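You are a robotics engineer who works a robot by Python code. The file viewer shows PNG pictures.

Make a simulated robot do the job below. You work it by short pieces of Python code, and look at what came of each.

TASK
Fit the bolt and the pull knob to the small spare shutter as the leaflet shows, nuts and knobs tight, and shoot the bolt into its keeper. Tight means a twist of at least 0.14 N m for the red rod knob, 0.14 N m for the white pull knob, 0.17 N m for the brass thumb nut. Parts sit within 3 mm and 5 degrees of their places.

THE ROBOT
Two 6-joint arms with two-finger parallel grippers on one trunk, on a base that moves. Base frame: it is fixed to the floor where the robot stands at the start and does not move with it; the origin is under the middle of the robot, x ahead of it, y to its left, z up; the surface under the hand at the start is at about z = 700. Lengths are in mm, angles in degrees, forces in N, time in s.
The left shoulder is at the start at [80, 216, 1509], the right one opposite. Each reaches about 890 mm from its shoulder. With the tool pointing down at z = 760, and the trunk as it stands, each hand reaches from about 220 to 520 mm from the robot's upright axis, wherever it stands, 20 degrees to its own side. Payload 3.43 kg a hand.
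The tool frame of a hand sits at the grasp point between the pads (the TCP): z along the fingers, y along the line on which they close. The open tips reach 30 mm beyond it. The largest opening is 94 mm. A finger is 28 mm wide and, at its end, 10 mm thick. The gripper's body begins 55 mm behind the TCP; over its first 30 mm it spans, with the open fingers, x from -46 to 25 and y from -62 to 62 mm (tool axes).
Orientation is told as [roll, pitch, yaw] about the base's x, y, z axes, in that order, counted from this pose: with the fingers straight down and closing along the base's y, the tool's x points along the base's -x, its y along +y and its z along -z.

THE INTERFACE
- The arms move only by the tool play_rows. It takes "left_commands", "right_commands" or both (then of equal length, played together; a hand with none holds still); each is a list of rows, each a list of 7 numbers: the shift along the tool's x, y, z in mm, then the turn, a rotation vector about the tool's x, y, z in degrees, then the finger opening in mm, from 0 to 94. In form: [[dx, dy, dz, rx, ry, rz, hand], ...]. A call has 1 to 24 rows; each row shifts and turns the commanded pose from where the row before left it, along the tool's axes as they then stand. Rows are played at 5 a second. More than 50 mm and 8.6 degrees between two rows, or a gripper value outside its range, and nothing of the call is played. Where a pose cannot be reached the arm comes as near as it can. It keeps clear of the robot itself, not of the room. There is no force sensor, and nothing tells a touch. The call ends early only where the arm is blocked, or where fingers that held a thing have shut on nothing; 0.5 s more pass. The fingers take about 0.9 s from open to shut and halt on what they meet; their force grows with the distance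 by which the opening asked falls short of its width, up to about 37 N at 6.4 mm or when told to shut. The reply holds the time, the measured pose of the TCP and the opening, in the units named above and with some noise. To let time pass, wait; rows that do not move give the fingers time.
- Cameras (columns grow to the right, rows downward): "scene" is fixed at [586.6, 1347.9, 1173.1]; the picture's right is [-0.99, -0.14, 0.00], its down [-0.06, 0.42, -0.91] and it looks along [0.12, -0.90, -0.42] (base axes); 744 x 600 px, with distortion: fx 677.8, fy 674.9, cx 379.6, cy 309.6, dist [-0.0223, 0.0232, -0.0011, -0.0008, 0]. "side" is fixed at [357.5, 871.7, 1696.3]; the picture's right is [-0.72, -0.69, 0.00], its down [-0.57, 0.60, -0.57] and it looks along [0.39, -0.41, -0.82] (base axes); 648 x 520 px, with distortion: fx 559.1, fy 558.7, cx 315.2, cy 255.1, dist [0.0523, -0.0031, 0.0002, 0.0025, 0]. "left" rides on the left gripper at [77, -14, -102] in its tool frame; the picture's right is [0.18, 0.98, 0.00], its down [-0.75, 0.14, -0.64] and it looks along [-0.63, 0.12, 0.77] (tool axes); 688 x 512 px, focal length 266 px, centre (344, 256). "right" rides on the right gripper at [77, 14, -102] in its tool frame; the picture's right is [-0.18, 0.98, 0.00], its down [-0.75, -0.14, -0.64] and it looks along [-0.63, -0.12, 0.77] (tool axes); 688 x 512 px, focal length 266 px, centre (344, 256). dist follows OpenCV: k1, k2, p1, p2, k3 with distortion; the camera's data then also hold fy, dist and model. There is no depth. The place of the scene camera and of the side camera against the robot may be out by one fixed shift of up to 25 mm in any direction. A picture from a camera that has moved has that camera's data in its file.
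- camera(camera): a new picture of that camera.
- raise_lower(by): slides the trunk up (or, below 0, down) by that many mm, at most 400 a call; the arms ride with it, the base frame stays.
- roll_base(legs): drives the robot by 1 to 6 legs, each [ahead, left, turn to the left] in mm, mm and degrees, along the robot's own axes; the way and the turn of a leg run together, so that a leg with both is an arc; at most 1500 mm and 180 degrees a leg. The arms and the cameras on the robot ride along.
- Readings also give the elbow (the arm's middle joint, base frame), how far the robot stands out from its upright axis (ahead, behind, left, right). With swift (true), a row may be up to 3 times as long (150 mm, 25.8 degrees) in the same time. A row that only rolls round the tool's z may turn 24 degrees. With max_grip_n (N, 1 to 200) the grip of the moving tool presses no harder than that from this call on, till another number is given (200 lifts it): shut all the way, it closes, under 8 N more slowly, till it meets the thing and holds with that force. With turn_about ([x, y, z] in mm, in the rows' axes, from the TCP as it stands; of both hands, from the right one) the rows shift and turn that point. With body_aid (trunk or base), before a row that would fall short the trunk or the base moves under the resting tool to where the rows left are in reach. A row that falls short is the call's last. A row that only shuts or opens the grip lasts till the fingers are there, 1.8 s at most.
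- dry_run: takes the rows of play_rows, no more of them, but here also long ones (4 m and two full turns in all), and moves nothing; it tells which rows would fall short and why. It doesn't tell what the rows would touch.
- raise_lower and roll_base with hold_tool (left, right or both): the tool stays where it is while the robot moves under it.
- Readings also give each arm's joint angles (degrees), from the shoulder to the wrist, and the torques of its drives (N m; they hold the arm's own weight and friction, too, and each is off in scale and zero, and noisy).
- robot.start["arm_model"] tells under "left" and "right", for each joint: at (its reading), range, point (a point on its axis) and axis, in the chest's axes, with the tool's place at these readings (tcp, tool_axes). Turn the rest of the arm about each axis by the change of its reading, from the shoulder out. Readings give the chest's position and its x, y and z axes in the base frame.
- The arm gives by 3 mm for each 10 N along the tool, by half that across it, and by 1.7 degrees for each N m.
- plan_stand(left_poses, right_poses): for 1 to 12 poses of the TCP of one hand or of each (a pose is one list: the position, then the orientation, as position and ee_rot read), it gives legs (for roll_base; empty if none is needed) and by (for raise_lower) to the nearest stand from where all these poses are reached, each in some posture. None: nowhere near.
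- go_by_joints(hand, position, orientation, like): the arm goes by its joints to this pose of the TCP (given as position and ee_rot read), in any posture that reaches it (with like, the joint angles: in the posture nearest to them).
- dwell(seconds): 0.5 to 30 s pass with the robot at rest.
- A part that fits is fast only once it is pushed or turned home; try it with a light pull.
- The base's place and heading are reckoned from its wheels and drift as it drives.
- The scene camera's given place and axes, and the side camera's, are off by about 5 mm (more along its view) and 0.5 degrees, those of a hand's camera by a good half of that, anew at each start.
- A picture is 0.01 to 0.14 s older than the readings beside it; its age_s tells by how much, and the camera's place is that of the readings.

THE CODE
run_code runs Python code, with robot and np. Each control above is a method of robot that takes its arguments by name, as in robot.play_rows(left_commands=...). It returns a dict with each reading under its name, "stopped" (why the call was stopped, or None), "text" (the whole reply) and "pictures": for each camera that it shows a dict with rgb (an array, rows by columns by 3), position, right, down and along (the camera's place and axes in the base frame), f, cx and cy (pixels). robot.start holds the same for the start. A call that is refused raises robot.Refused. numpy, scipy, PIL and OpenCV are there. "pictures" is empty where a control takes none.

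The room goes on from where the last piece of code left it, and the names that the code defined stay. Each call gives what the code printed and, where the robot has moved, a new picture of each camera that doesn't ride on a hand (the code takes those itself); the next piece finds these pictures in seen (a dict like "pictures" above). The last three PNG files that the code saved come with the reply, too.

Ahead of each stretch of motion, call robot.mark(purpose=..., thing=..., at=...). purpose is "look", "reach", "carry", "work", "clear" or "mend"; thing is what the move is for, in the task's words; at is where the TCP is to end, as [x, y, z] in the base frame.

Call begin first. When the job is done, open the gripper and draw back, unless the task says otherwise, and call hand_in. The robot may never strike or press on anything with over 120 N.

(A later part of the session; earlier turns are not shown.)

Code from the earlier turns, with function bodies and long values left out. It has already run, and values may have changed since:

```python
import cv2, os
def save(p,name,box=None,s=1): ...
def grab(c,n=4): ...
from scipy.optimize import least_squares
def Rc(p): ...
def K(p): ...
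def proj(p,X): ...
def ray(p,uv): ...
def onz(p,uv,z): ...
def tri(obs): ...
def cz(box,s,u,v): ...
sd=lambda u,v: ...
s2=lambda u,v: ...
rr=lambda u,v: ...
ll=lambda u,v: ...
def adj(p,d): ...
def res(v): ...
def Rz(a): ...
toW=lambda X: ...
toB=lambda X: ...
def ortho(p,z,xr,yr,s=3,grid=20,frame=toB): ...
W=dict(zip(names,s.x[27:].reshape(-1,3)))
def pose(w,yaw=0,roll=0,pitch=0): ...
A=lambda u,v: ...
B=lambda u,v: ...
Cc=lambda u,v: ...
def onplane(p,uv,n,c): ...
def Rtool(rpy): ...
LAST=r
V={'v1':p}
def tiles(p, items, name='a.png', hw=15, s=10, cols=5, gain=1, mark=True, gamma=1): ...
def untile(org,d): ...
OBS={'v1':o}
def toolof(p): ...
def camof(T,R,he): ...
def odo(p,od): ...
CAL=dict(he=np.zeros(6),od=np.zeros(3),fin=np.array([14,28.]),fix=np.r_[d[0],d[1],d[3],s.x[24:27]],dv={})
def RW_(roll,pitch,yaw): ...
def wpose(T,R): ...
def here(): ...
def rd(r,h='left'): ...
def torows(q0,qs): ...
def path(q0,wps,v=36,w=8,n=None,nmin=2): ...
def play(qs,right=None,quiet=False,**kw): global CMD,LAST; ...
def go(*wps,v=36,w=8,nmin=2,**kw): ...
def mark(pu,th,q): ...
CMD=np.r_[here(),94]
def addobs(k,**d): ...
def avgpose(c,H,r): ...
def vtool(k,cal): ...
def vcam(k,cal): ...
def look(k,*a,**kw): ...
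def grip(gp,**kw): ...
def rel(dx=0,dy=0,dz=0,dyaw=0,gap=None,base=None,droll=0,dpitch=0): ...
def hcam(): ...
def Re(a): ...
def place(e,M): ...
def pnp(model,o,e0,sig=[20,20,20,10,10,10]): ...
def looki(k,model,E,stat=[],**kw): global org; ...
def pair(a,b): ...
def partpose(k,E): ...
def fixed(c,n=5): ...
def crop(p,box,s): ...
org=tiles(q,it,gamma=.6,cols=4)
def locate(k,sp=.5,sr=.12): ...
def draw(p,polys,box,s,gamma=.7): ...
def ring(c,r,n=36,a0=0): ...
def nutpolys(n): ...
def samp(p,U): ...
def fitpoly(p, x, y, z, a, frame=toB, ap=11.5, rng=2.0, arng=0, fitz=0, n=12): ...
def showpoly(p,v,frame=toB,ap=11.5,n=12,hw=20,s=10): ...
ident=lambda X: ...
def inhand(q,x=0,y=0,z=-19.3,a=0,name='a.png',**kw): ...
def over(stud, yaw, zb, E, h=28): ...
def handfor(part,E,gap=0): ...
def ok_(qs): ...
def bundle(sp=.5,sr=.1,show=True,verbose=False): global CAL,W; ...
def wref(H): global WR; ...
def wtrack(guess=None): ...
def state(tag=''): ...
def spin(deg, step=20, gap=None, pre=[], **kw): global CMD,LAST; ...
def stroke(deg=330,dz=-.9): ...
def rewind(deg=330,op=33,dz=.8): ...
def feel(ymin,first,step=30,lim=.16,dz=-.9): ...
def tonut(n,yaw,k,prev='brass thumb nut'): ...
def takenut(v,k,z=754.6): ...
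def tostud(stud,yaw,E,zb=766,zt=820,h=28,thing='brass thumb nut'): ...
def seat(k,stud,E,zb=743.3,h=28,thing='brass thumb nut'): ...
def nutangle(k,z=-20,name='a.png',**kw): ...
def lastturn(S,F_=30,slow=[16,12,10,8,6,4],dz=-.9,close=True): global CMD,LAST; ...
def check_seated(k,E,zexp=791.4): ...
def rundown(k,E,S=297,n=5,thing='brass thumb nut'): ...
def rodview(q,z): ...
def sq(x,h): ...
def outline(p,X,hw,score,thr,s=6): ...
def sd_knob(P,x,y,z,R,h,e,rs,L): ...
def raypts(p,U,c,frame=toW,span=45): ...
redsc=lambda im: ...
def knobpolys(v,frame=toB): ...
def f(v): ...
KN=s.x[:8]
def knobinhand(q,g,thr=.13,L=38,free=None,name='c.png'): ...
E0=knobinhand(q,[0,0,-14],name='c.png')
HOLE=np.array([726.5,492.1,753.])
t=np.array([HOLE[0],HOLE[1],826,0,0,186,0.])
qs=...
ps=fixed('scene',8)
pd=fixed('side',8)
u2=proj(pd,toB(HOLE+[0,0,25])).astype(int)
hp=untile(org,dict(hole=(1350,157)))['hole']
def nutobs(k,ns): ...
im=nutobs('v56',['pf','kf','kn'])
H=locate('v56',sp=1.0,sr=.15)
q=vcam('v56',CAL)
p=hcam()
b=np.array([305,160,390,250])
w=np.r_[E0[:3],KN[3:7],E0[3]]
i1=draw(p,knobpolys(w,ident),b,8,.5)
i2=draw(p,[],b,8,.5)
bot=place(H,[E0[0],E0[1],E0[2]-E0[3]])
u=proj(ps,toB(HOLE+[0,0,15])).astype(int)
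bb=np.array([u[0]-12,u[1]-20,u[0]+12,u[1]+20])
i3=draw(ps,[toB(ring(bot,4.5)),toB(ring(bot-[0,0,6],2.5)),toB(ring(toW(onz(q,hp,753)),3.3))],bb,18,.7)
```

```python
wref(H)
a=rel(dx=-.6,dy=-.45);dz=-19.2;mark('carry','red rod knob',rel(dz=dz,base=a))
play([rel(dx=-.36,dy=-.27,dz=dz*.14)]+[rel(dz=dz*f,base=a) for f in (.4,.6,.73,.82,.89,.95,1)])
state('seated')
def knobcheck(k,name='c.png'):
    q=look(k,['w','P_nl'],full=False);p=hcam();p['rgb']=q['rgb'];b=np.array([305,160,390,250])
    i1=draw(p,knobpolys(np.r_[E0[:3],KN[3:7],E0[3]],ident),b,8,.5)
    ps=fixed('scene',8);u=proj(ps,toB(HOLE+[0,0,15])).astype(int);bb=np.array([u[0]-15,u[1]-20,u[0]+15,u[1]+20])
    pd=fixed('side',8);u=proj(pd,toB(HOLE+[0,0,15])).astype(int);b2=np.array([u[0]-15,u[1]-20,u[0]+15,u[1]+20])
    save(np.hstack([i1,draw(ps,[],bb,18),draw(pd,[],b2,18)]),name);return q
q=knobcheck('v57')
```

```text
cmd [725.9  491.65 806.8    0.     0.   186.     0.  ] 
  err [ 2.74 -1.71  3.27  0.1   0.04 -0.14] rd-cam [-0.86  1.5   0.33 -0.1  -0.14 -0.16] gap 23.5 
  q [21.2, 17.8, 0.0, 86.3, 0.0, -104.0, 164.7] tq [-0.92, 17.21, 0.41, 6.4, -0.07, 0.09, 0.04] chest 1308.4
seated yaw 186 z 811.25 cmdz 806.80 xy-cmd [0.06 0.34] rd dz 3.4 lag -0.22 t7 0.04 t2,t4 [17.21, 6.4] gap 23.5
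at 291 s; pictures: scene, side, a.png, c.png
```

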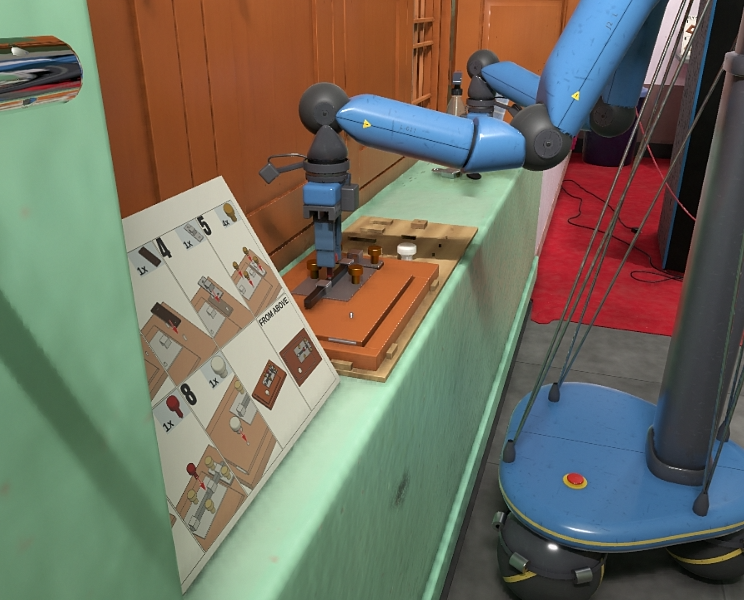

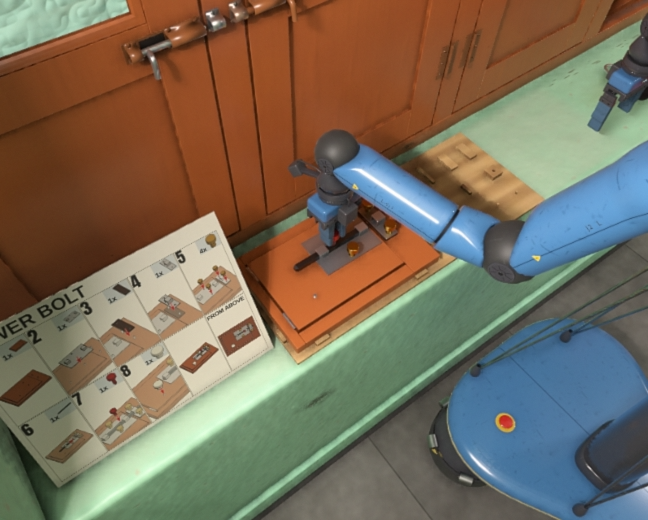

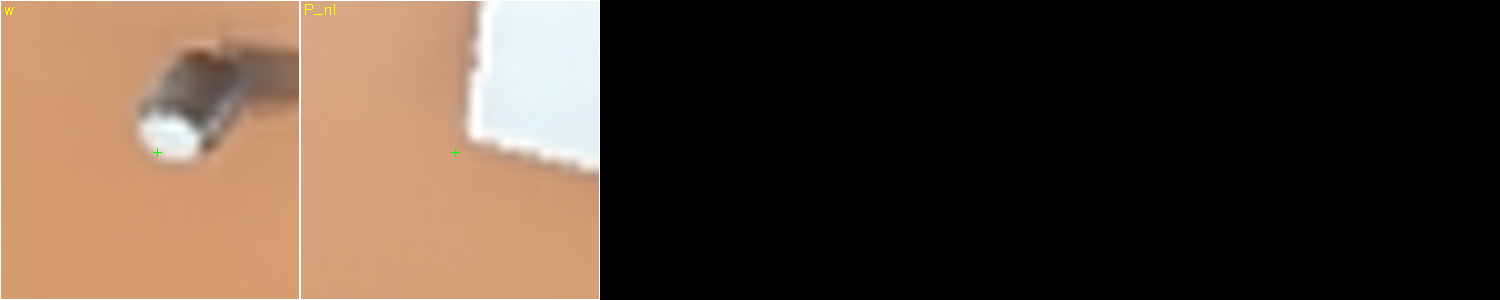

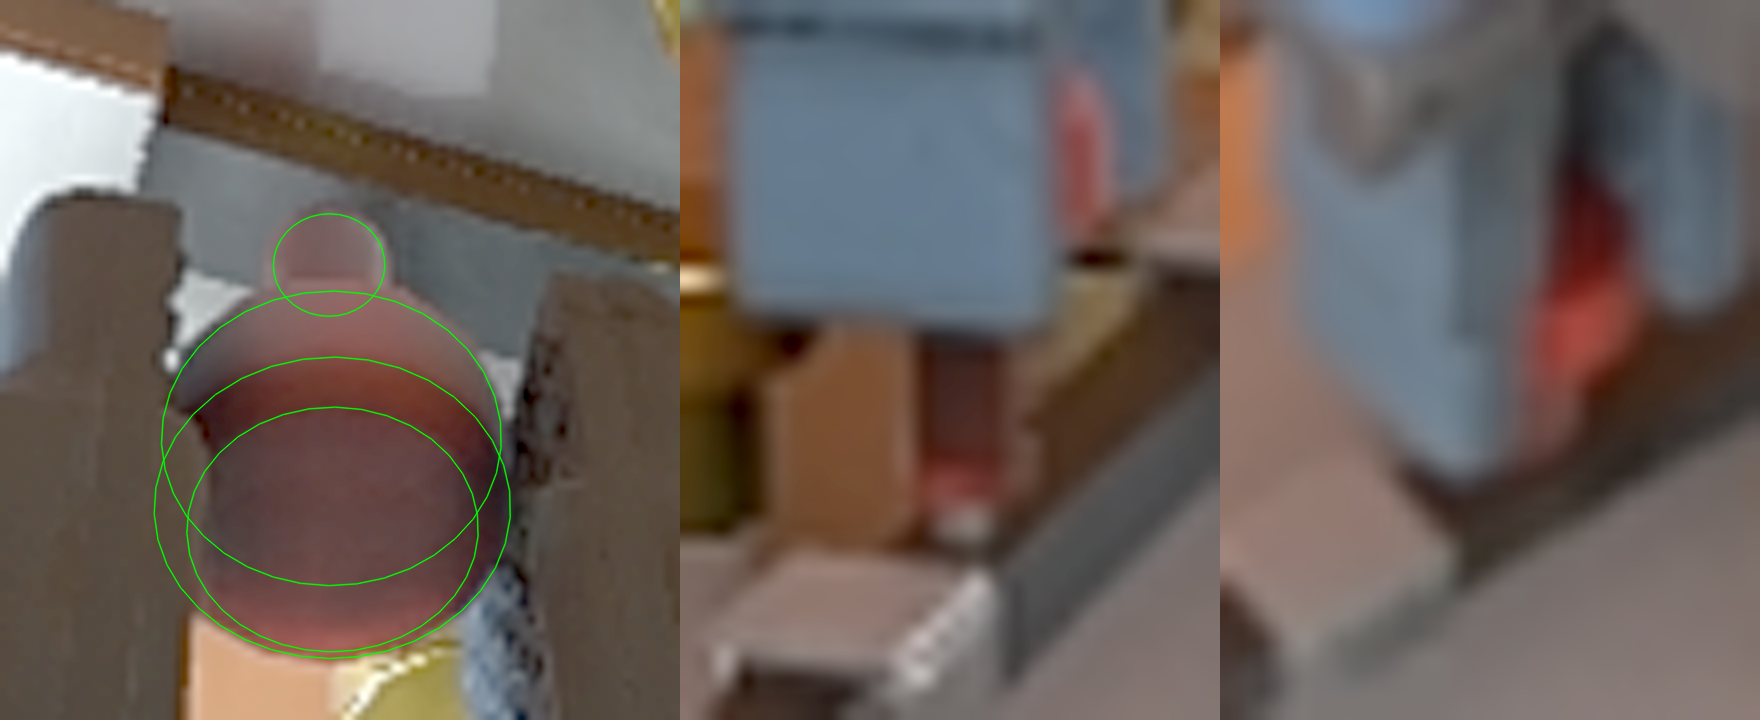

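```python
addobs('v57',w=(170,138),P_nl=(468,139));im=nutobs('v57',['pf','kf','kn']);save(im,'a.png')
H=locate('v57',sp=2.0,sr=.15);q=vcam('v57',CAL);print(H)
p=hcam();p['rgb']=q['rgb']
E1=knobinhand(q,E0[:3],thr=.14,name='b.png')
print('shoulder',place(H,[E1[0],E1[1],E1[2]-E1[3]]))
ps=fixed('scene',16);u=proj(ps,toB(HOLE+[0,0,6])).astype(int);bb=np.array([u[0]-10,u[1]-12,u[0]+10,u[1]+12])
bq=np.array([328,175,364,211])
save(np.hstack([draw(ps,[toB(ring(HOLE,3.3)),toB(ring(HOLE+[0,0,5],4.5))],bb,30,.6),draw(ps,[],bb,30,.6),draw(q,[toB(ring([726.5,492.15,753.3],3.3)),toB(ring([726.5,492.15,758.],4.6))],bq,20,.6)]),'c.png')
```

```text
pf [1.25 0.35] 1.78
kf [1.99 1.56] 1.52
kn [3.04 1.54] 1.68
v57 pose-cmd [   0.66   -0.27    3.76    0.13   -0.04 -360.4 ] res px [ 0.2  0.1 -0.2 -0.3  0.1 -0.3 -0.1  0.2  0.1  0.4]
[ 726.56  491.38  810.56    0.13   -0.04 -174.4 ]
knob in hand [ -0.47  -0.32 -14.16  39.07] 3.680501291640039
shoulder [726.97 491.62 757.33]
at 291 s; pictures: a.png, b.png, c.png
```

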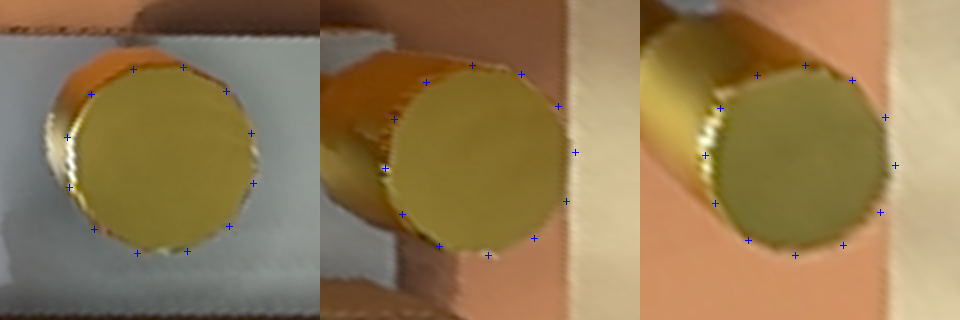

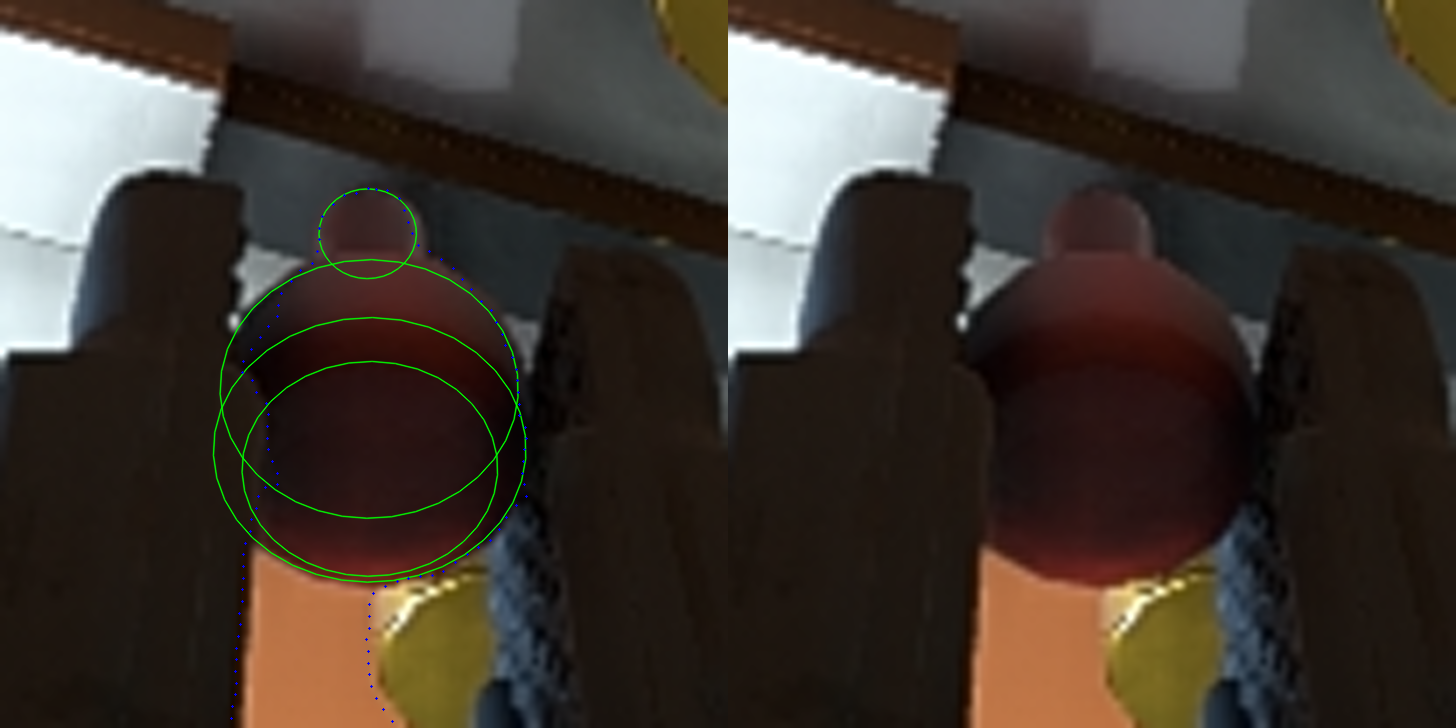

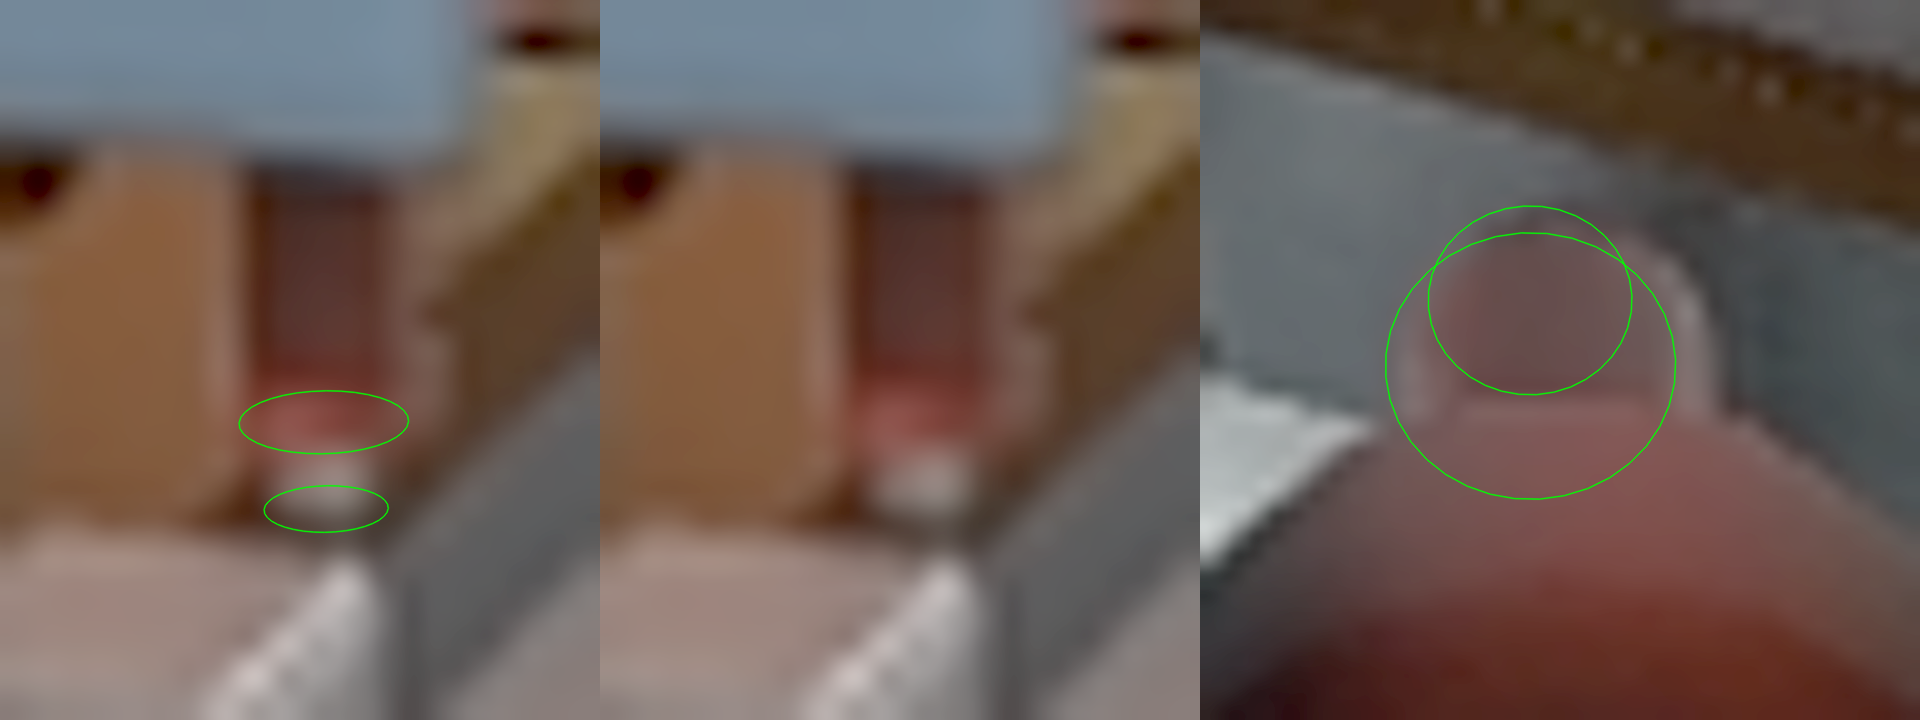

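```python
wref(H);mark('work','red rod knob',rel(dz=0))
spin(-330,23.6,pre=[rel(dx=.1,dy=.3,dz=.7)]);state('stroke 1')
q=knobcheck('v58');save(q,'b.png',s=2.2)
```

```text
stroke 1 yaw -144 z 809.53 cmdz 807.50 xy-cmd [-0.63 -1.44] rd dz 1.9 lag -0.30 t7 -0.02 t2,t4 [16.91, 6.5] gap 23.5
at 294 s; pictures: scene, side, a.png, c.png, b.png
```

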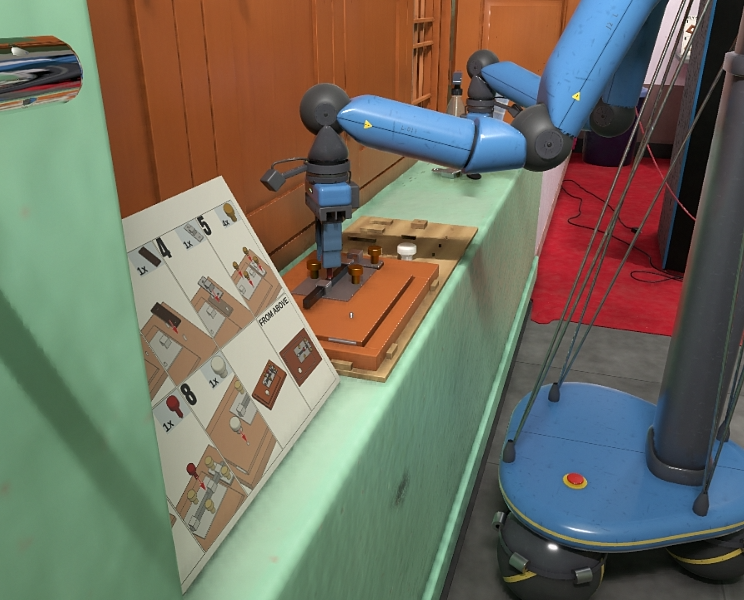

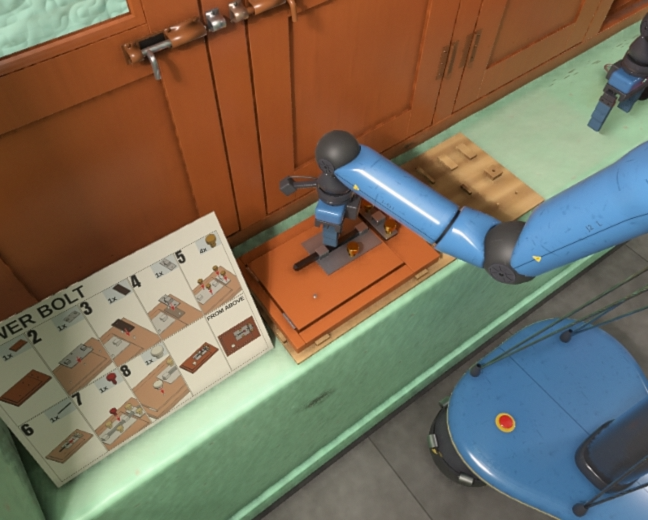

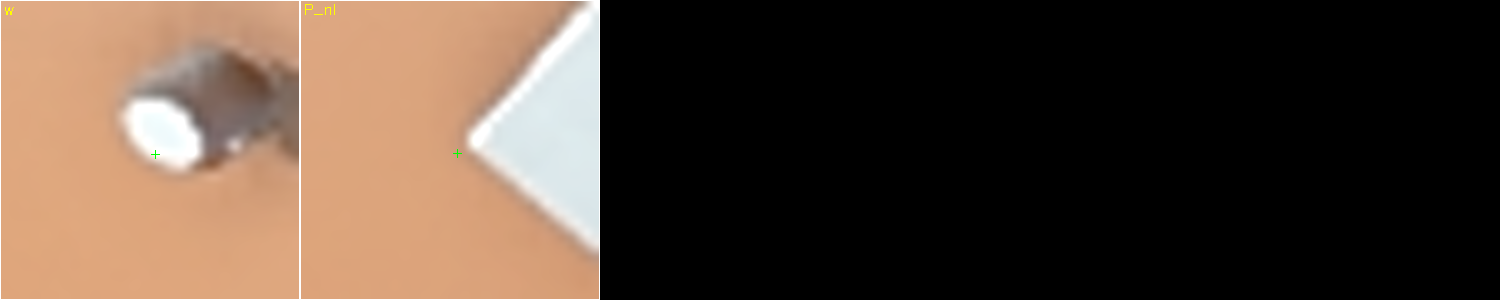

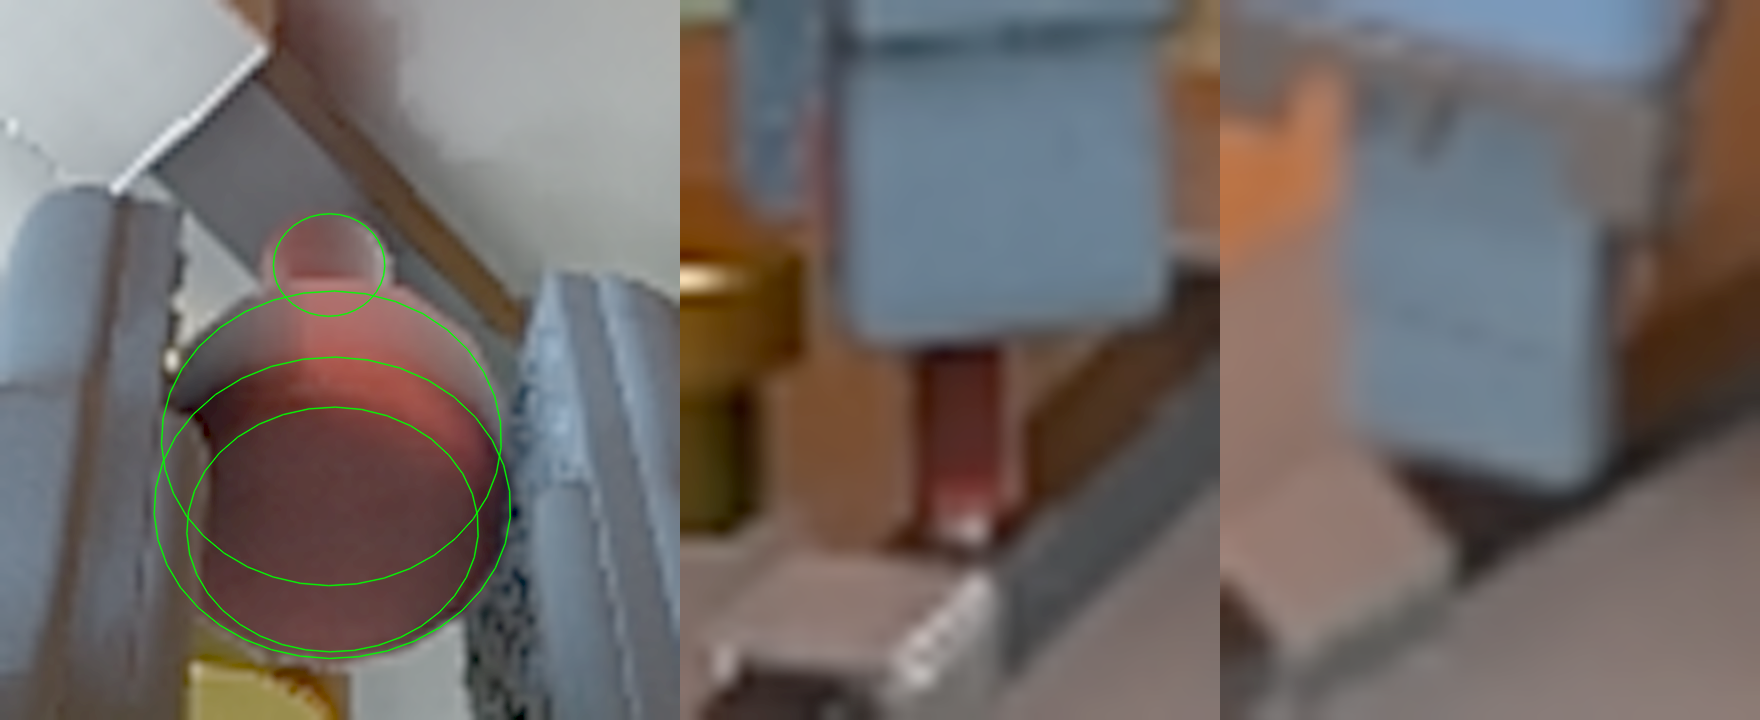

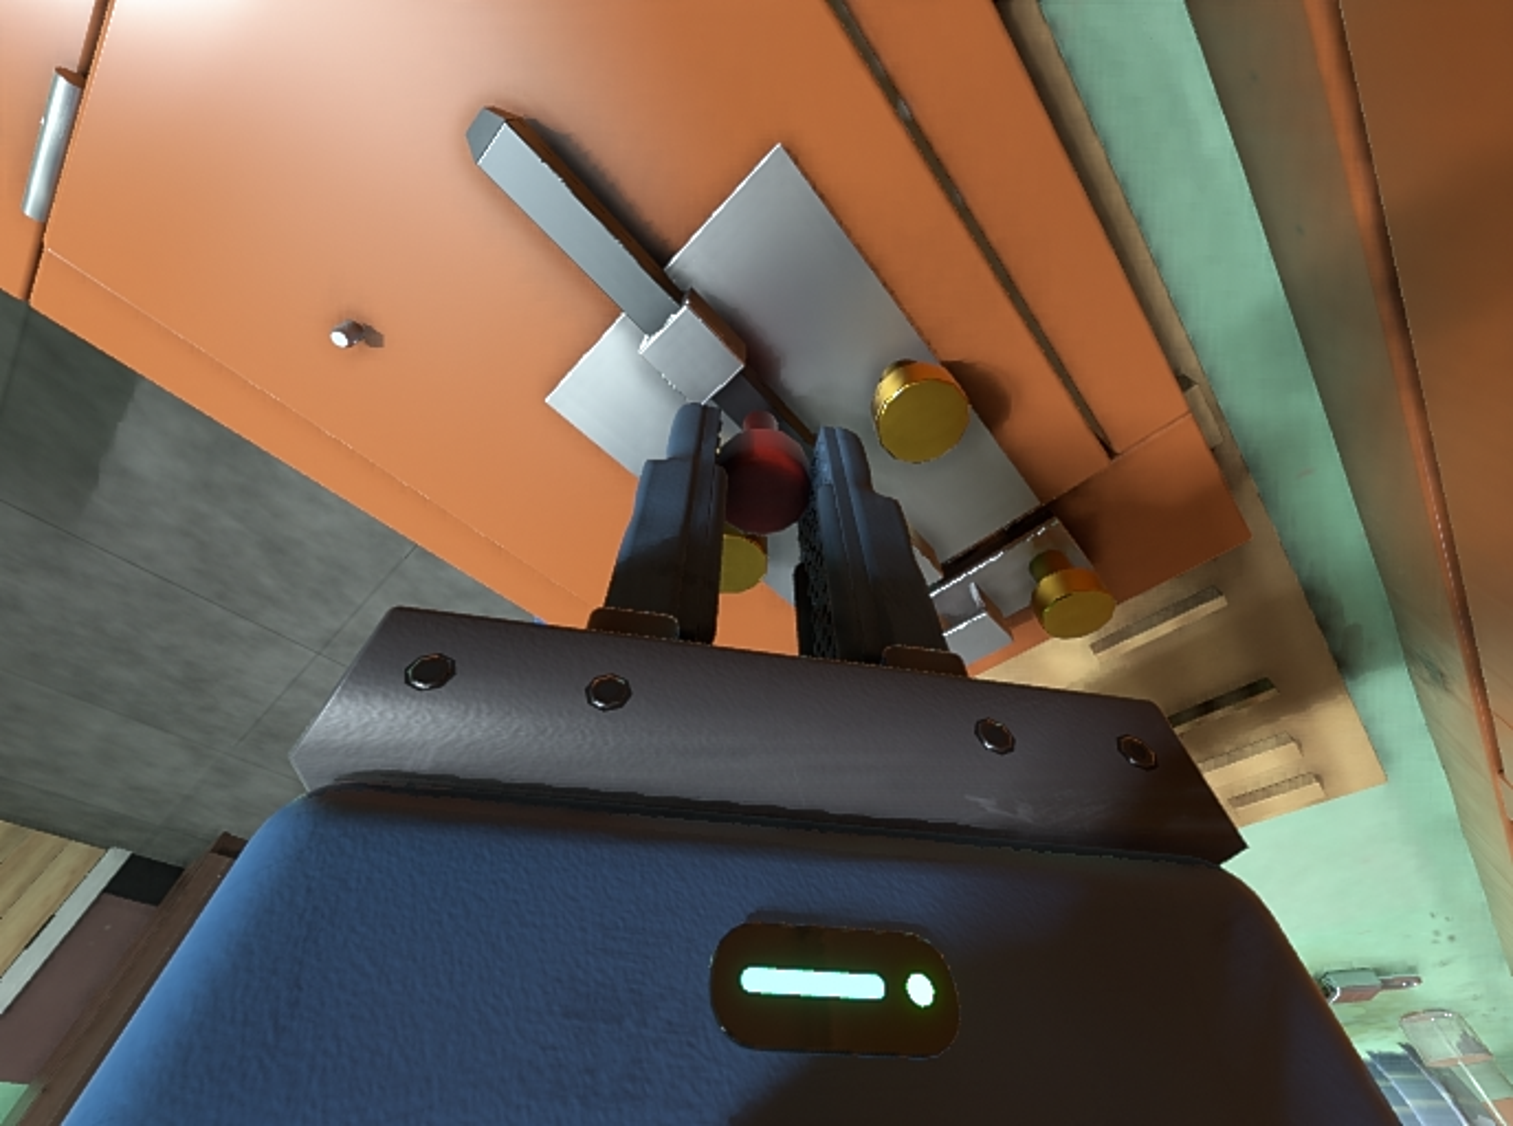

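```python
addobs('v58',w=(163,134),P_nl=(466,141));im=nutobs('v58',['pf','kf'])
H2=locate('v58',sp=2.0,sr=.15);print(H2,H)
b=np.array([318,178,378,248])
save(np.hstack([draw(V[k],[],b,8,.5) for k in ['v55','v56','v57','v58']]),'a.png')
for k,uv in [('v56',[(464,293),(465,333)]),('v58',[(505,122),(478,163)])]:
    print(k,[toW(onz(vcam(k,CAL),Cc(*u),753.3)) for u in uv])
```

```text
pf [ 1.2  -0.55] 1.56
kf [-0.44  1.38] 1.45
v58 pose-cmd [ 0.68 -0.38  1.94  0.11  0.27  0.11] res px [ 0.1  0.1 -0.  -0.1 -1.2 -0.   1.2  0.1]
[ 726.68  491.57  809.44    0.11    0.27 -143.89] [ 726.56  491.38  810.56    0.13   -0.04 -174.4 ]
v56 [array([732.26, 581.63, 753.3 ]), array([720.71, 581.59, 753.3 ])]
v58 [array([734.17, 580.72, 753.3 ]), array([723.23, 580.87, 753.3 ])]
at 294 s; pictures: a.png
```

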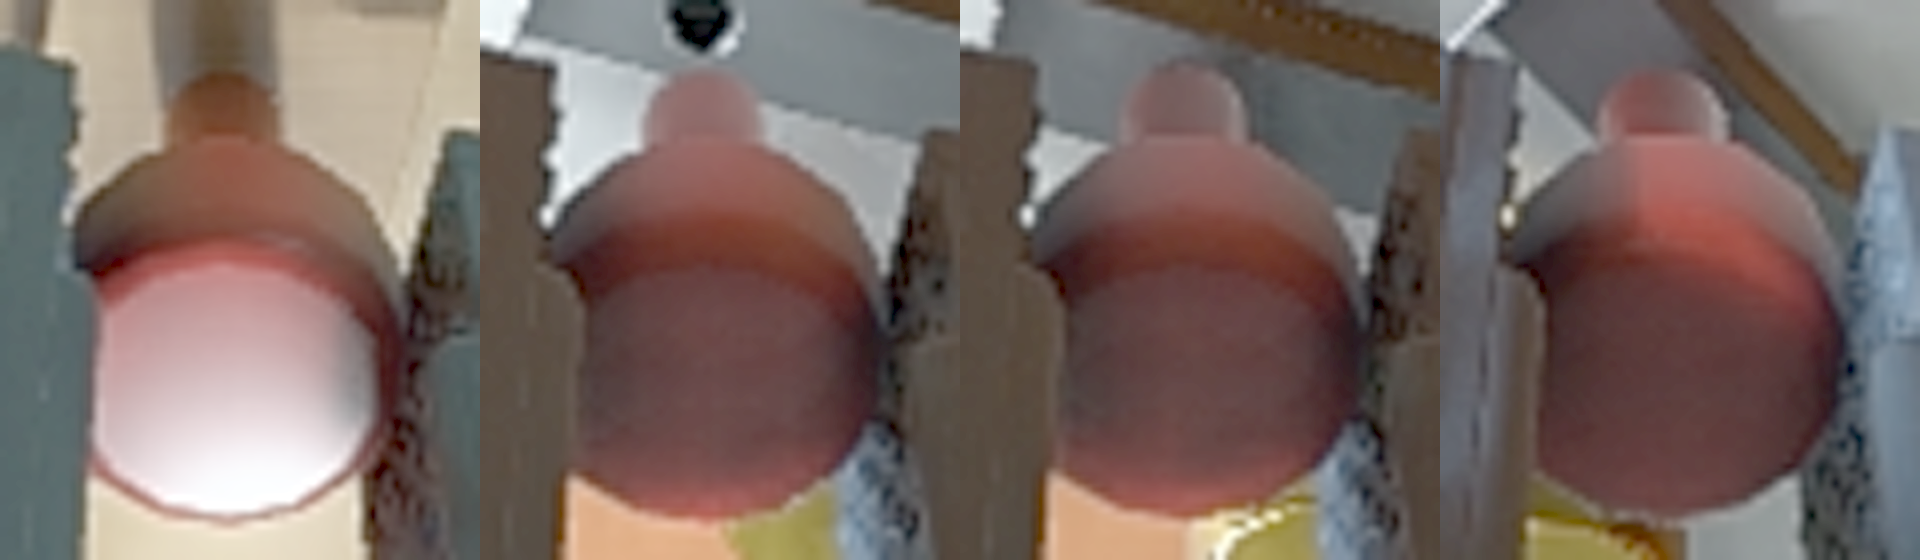

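```python
spin(330,23.6,pre=[rel(gap=33),rel(gap=33,dx=.2,dy=-.2,dz=.3)])
q=look('v59',full=False);E2=knobinhand(q,[0,0,-13],thr=.14,name='b.png');state('open')
print(E2)
if np.hypot(E2[0],E2[1])<1.8 and abs(E2[2]+13)<3.5:
    spin(-330,23.6,pre=[rel(gap=0),rel(dz=-1.0,gap=0)]);state('stroke 2')
    q=knobcheck('v60')
```

```text
knob in hand [ -0.59   0.82 -14.56  38.95] 4.737814906175376
open yaw 186 z 809.08 cmdz 807.80 xy-cmd [-0.59 -0.7 ] rd dz 0.4 lag -0.01 t7 0.04 t2,t4 [20.47, 8.22] gap 33.6
[ -0.59   0.82 -14.56  38.95]
stroke 2 yaw -144 z 807.84 cmdz 806.80 xy-cmd [ 0.78 -0.54] rd dz 0.8 lag -0.10 t7 -0.06 t2,t4 [19.91, 7.91] gap 23.4
at 303 s; pictures: scene, side, b.png, a.png, c.png
```

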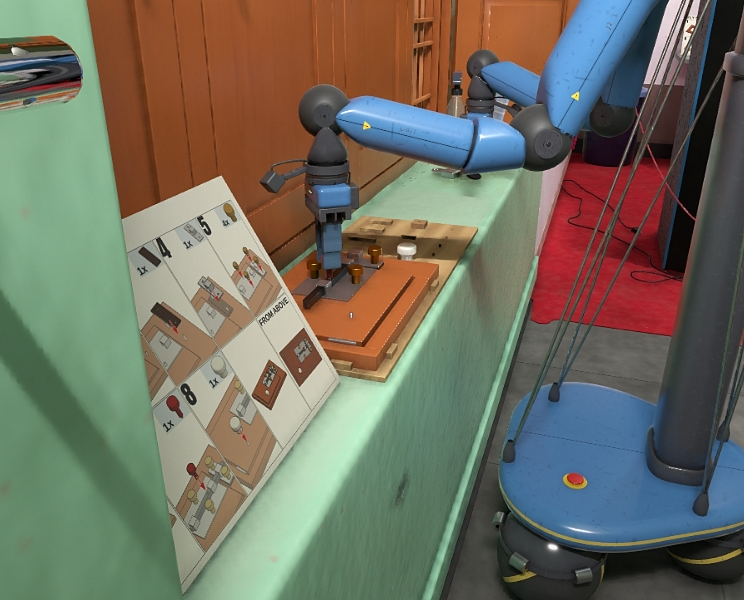

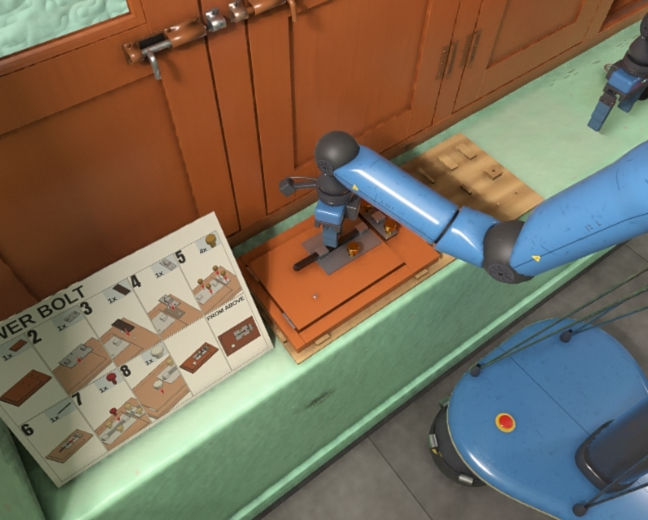

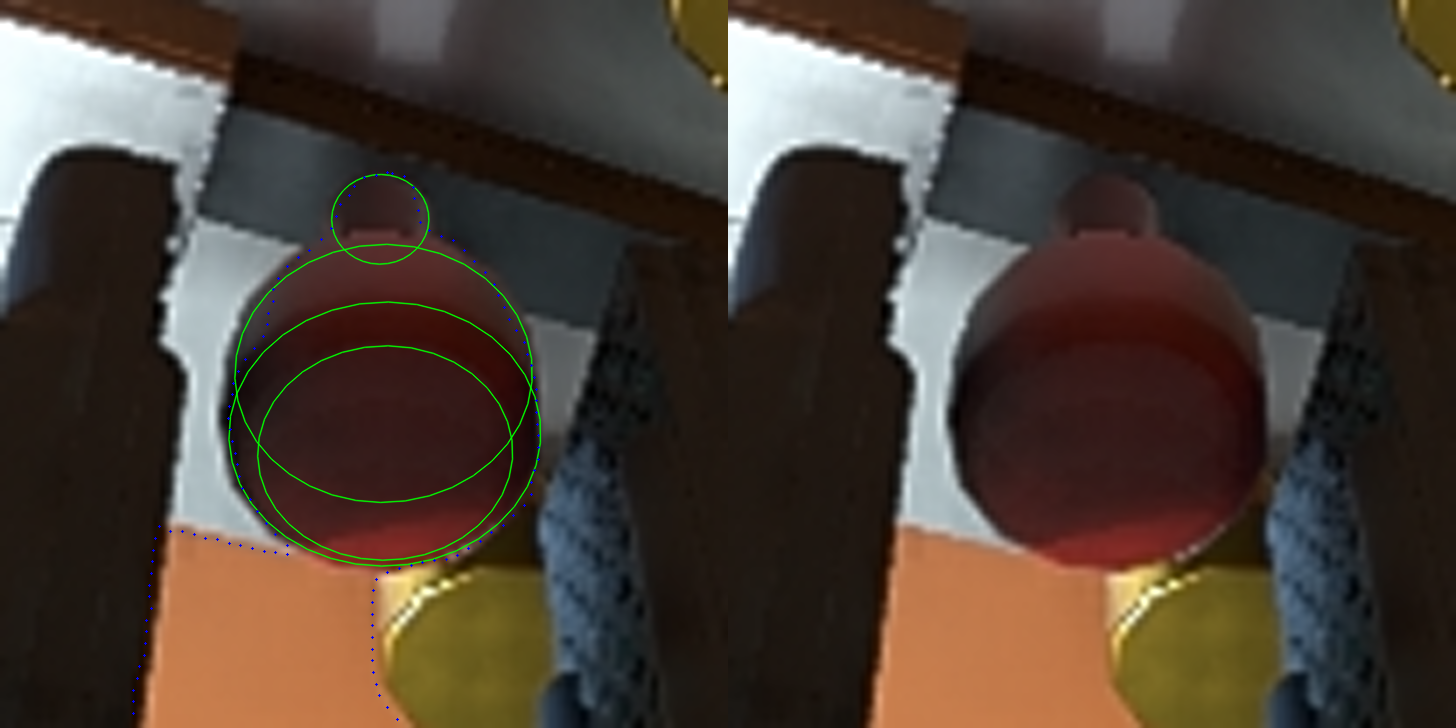

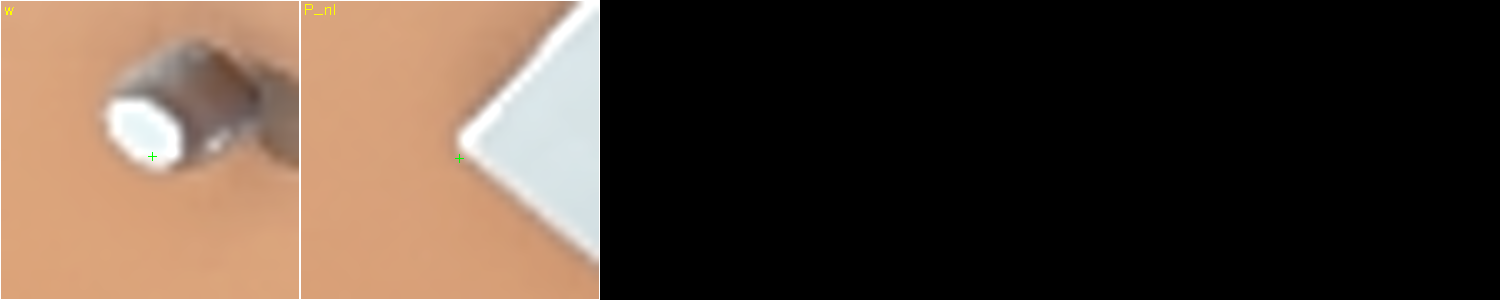

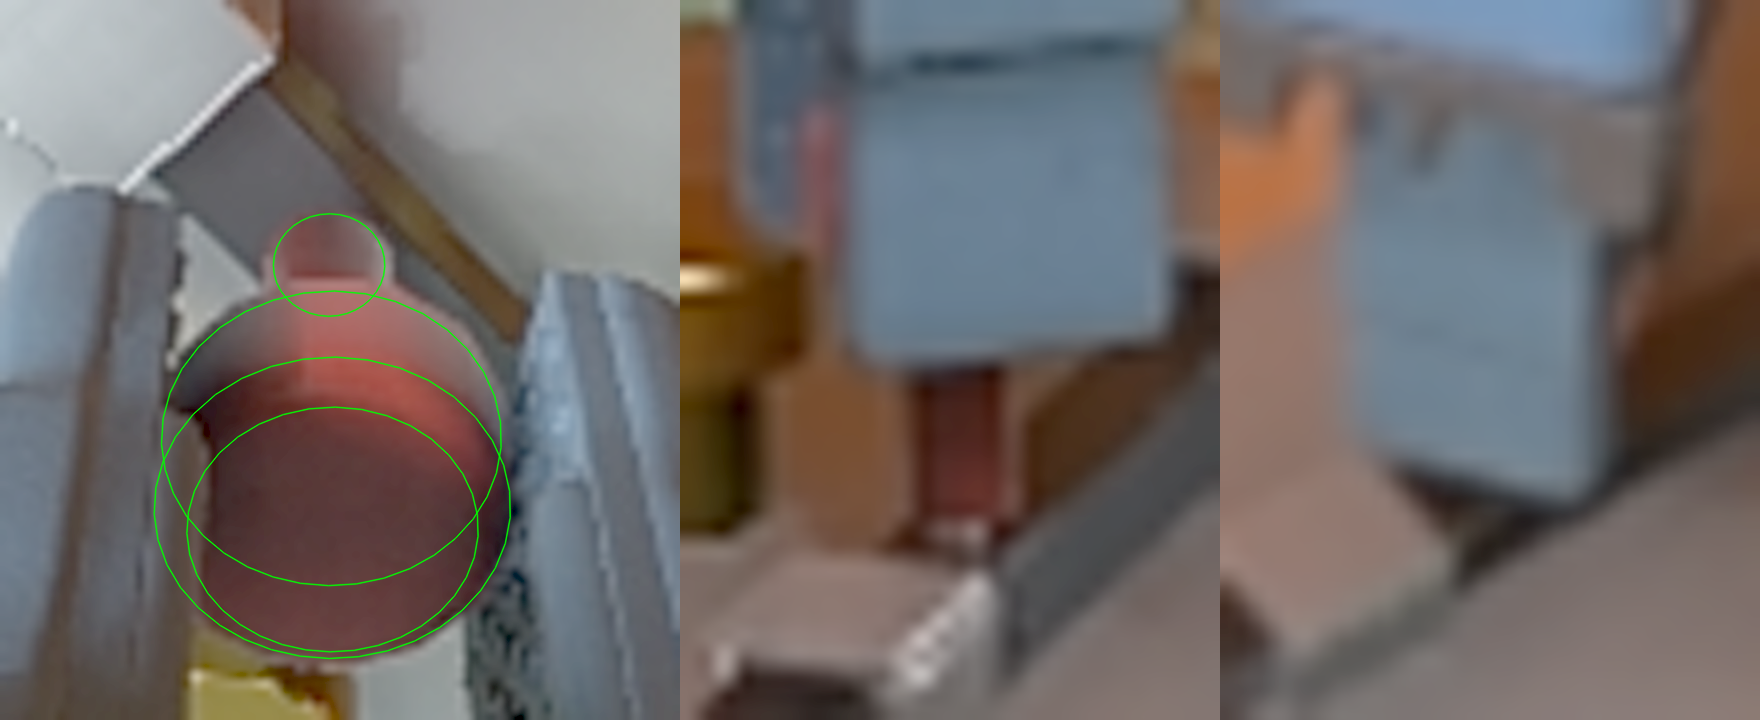

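```python
for i in (3,4):
    spin(330,23.6,pre=[rel(gap=33),rel(gap=33,dz=.1)])
    spin(-330,23.6,pre=[rel(gap=0),rel(dz=-1.0,gap=0)],max_grip_n=22);T,lag,t7=state('stroke %d'%i)
    if t7<-.17: break
q=knobcheck('v61')
```

```text
stroke 3 yaw -144 z 807.38 cmdz 805.90 xy-cmd [ 0.91 -0.71] rd dz 1.9 lag -0.16 t7 -0.05 t2,t4 [19.45, 8.43] gap 23.4
stroke 4 yaw -144 z 806.52 cmdz 805.00 xy-cmd [-0.1  -1.21] rd dz 1.3 lag -0.01 t7 -0.1 t2,t4 [19.17, 7.92] gap 23.6
at 321 s; pictures: scene, side, a.png, c.png
```

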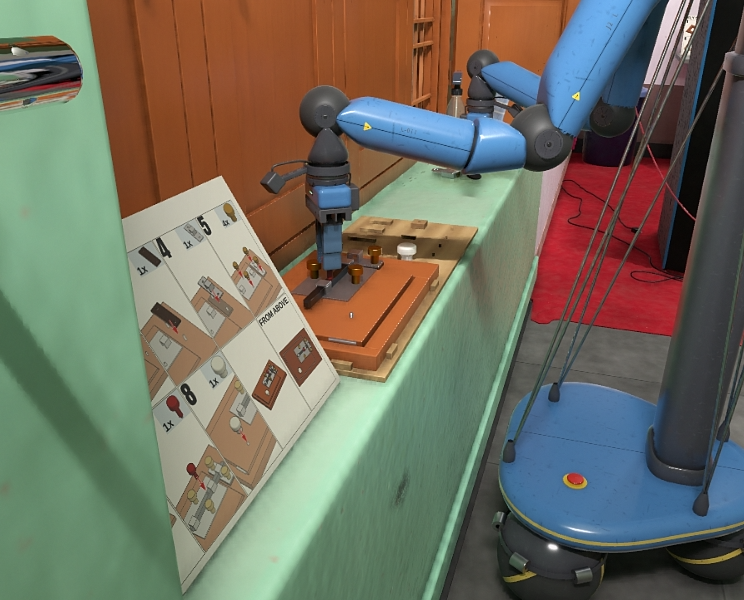

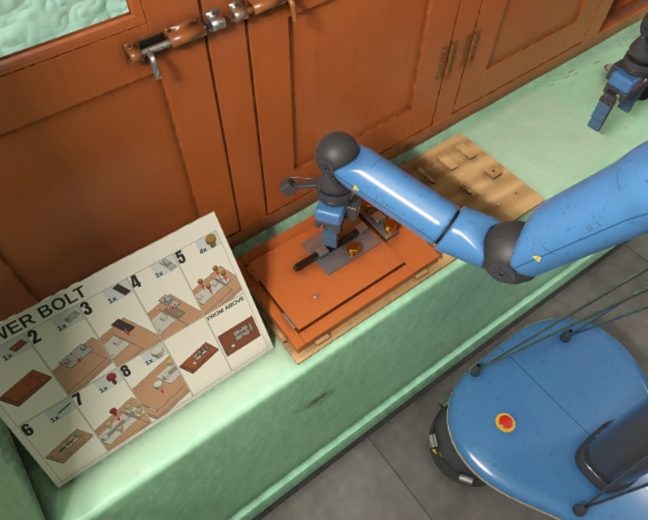

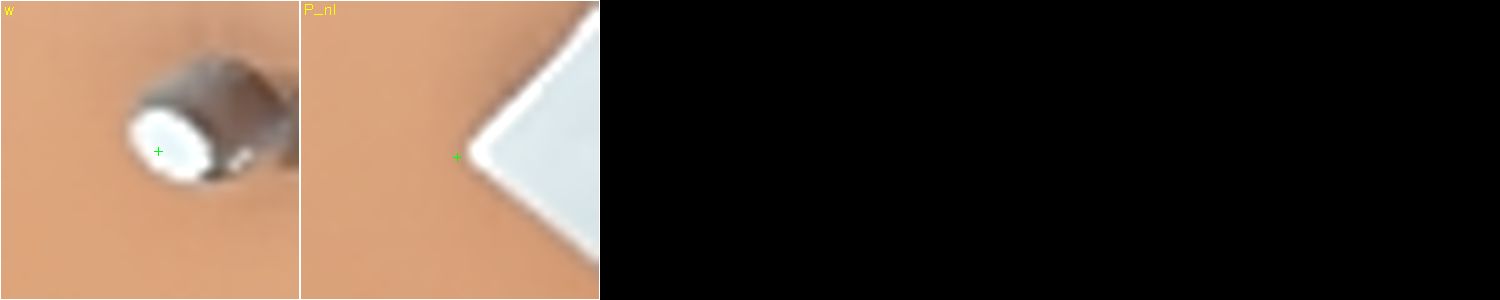

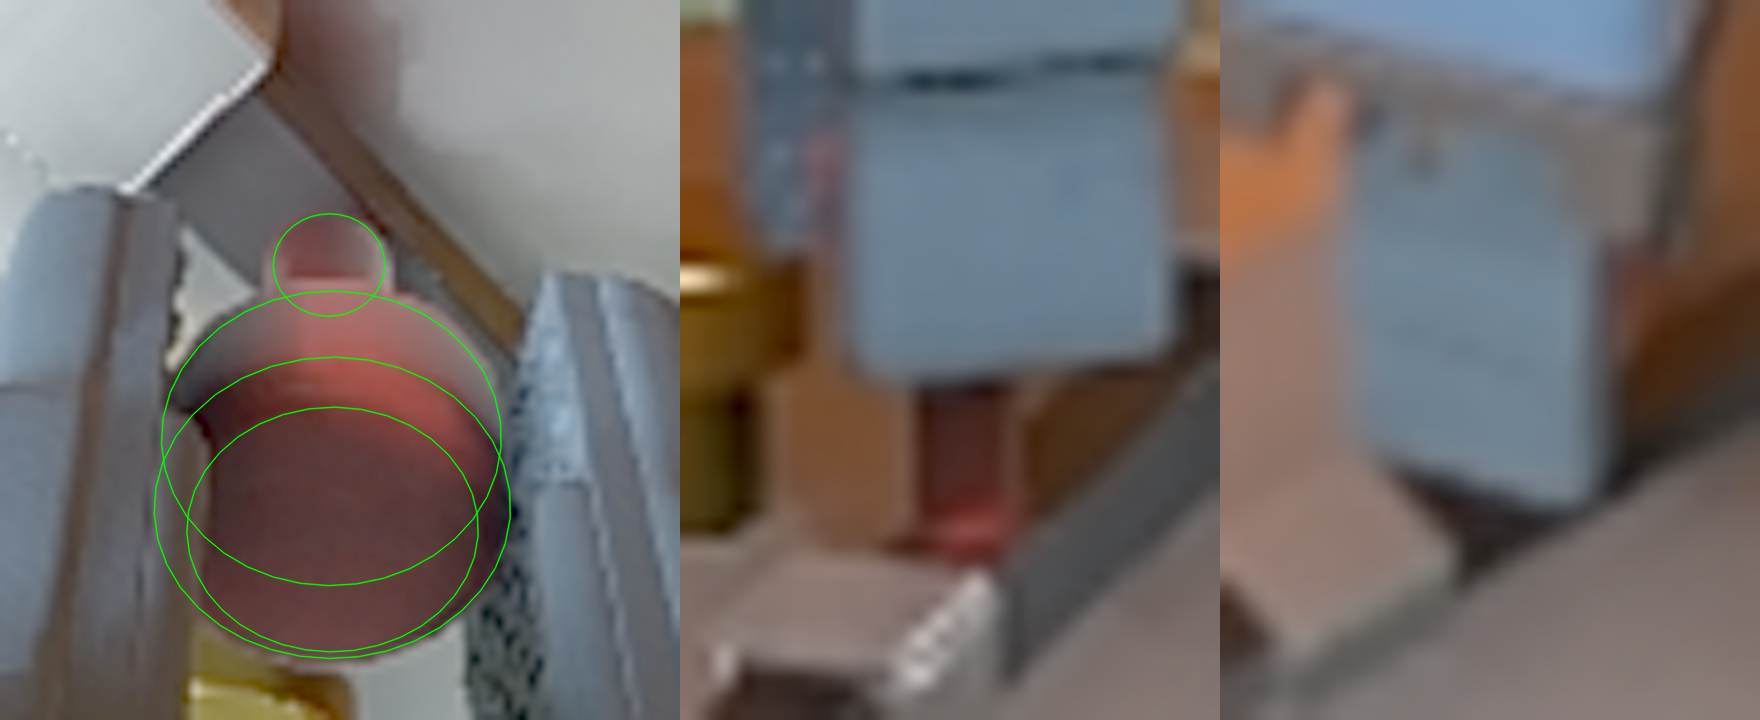

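```python
spin(330,23.6,pre=[rel(gap=33),rel(gap=33,dz=.1)])
lastturn(165,F_=27,dz=-.5);T,lag,t7=state('stroke 5')
def t7avg(n=8):
    r=[robot.camera(camera='left') for i in range(n)]
    return np.mean([x['left_joint torques'][6] for x in r]) if 'left_joint torques' in r[0] else None
print(t7avg())
q=knobcheck('v62')
```

```text
stroke 5 yaw 21 z 805.92 cmdz 804.60 xy-cmd [ 1.08 -1.03] rd dz 1.2 lag 0.35 t7 -0.35 t2,t4 [19.46, 8.56] gap 23.4
None
at 329 s; pictures: scene, side, a.png, c.png
```

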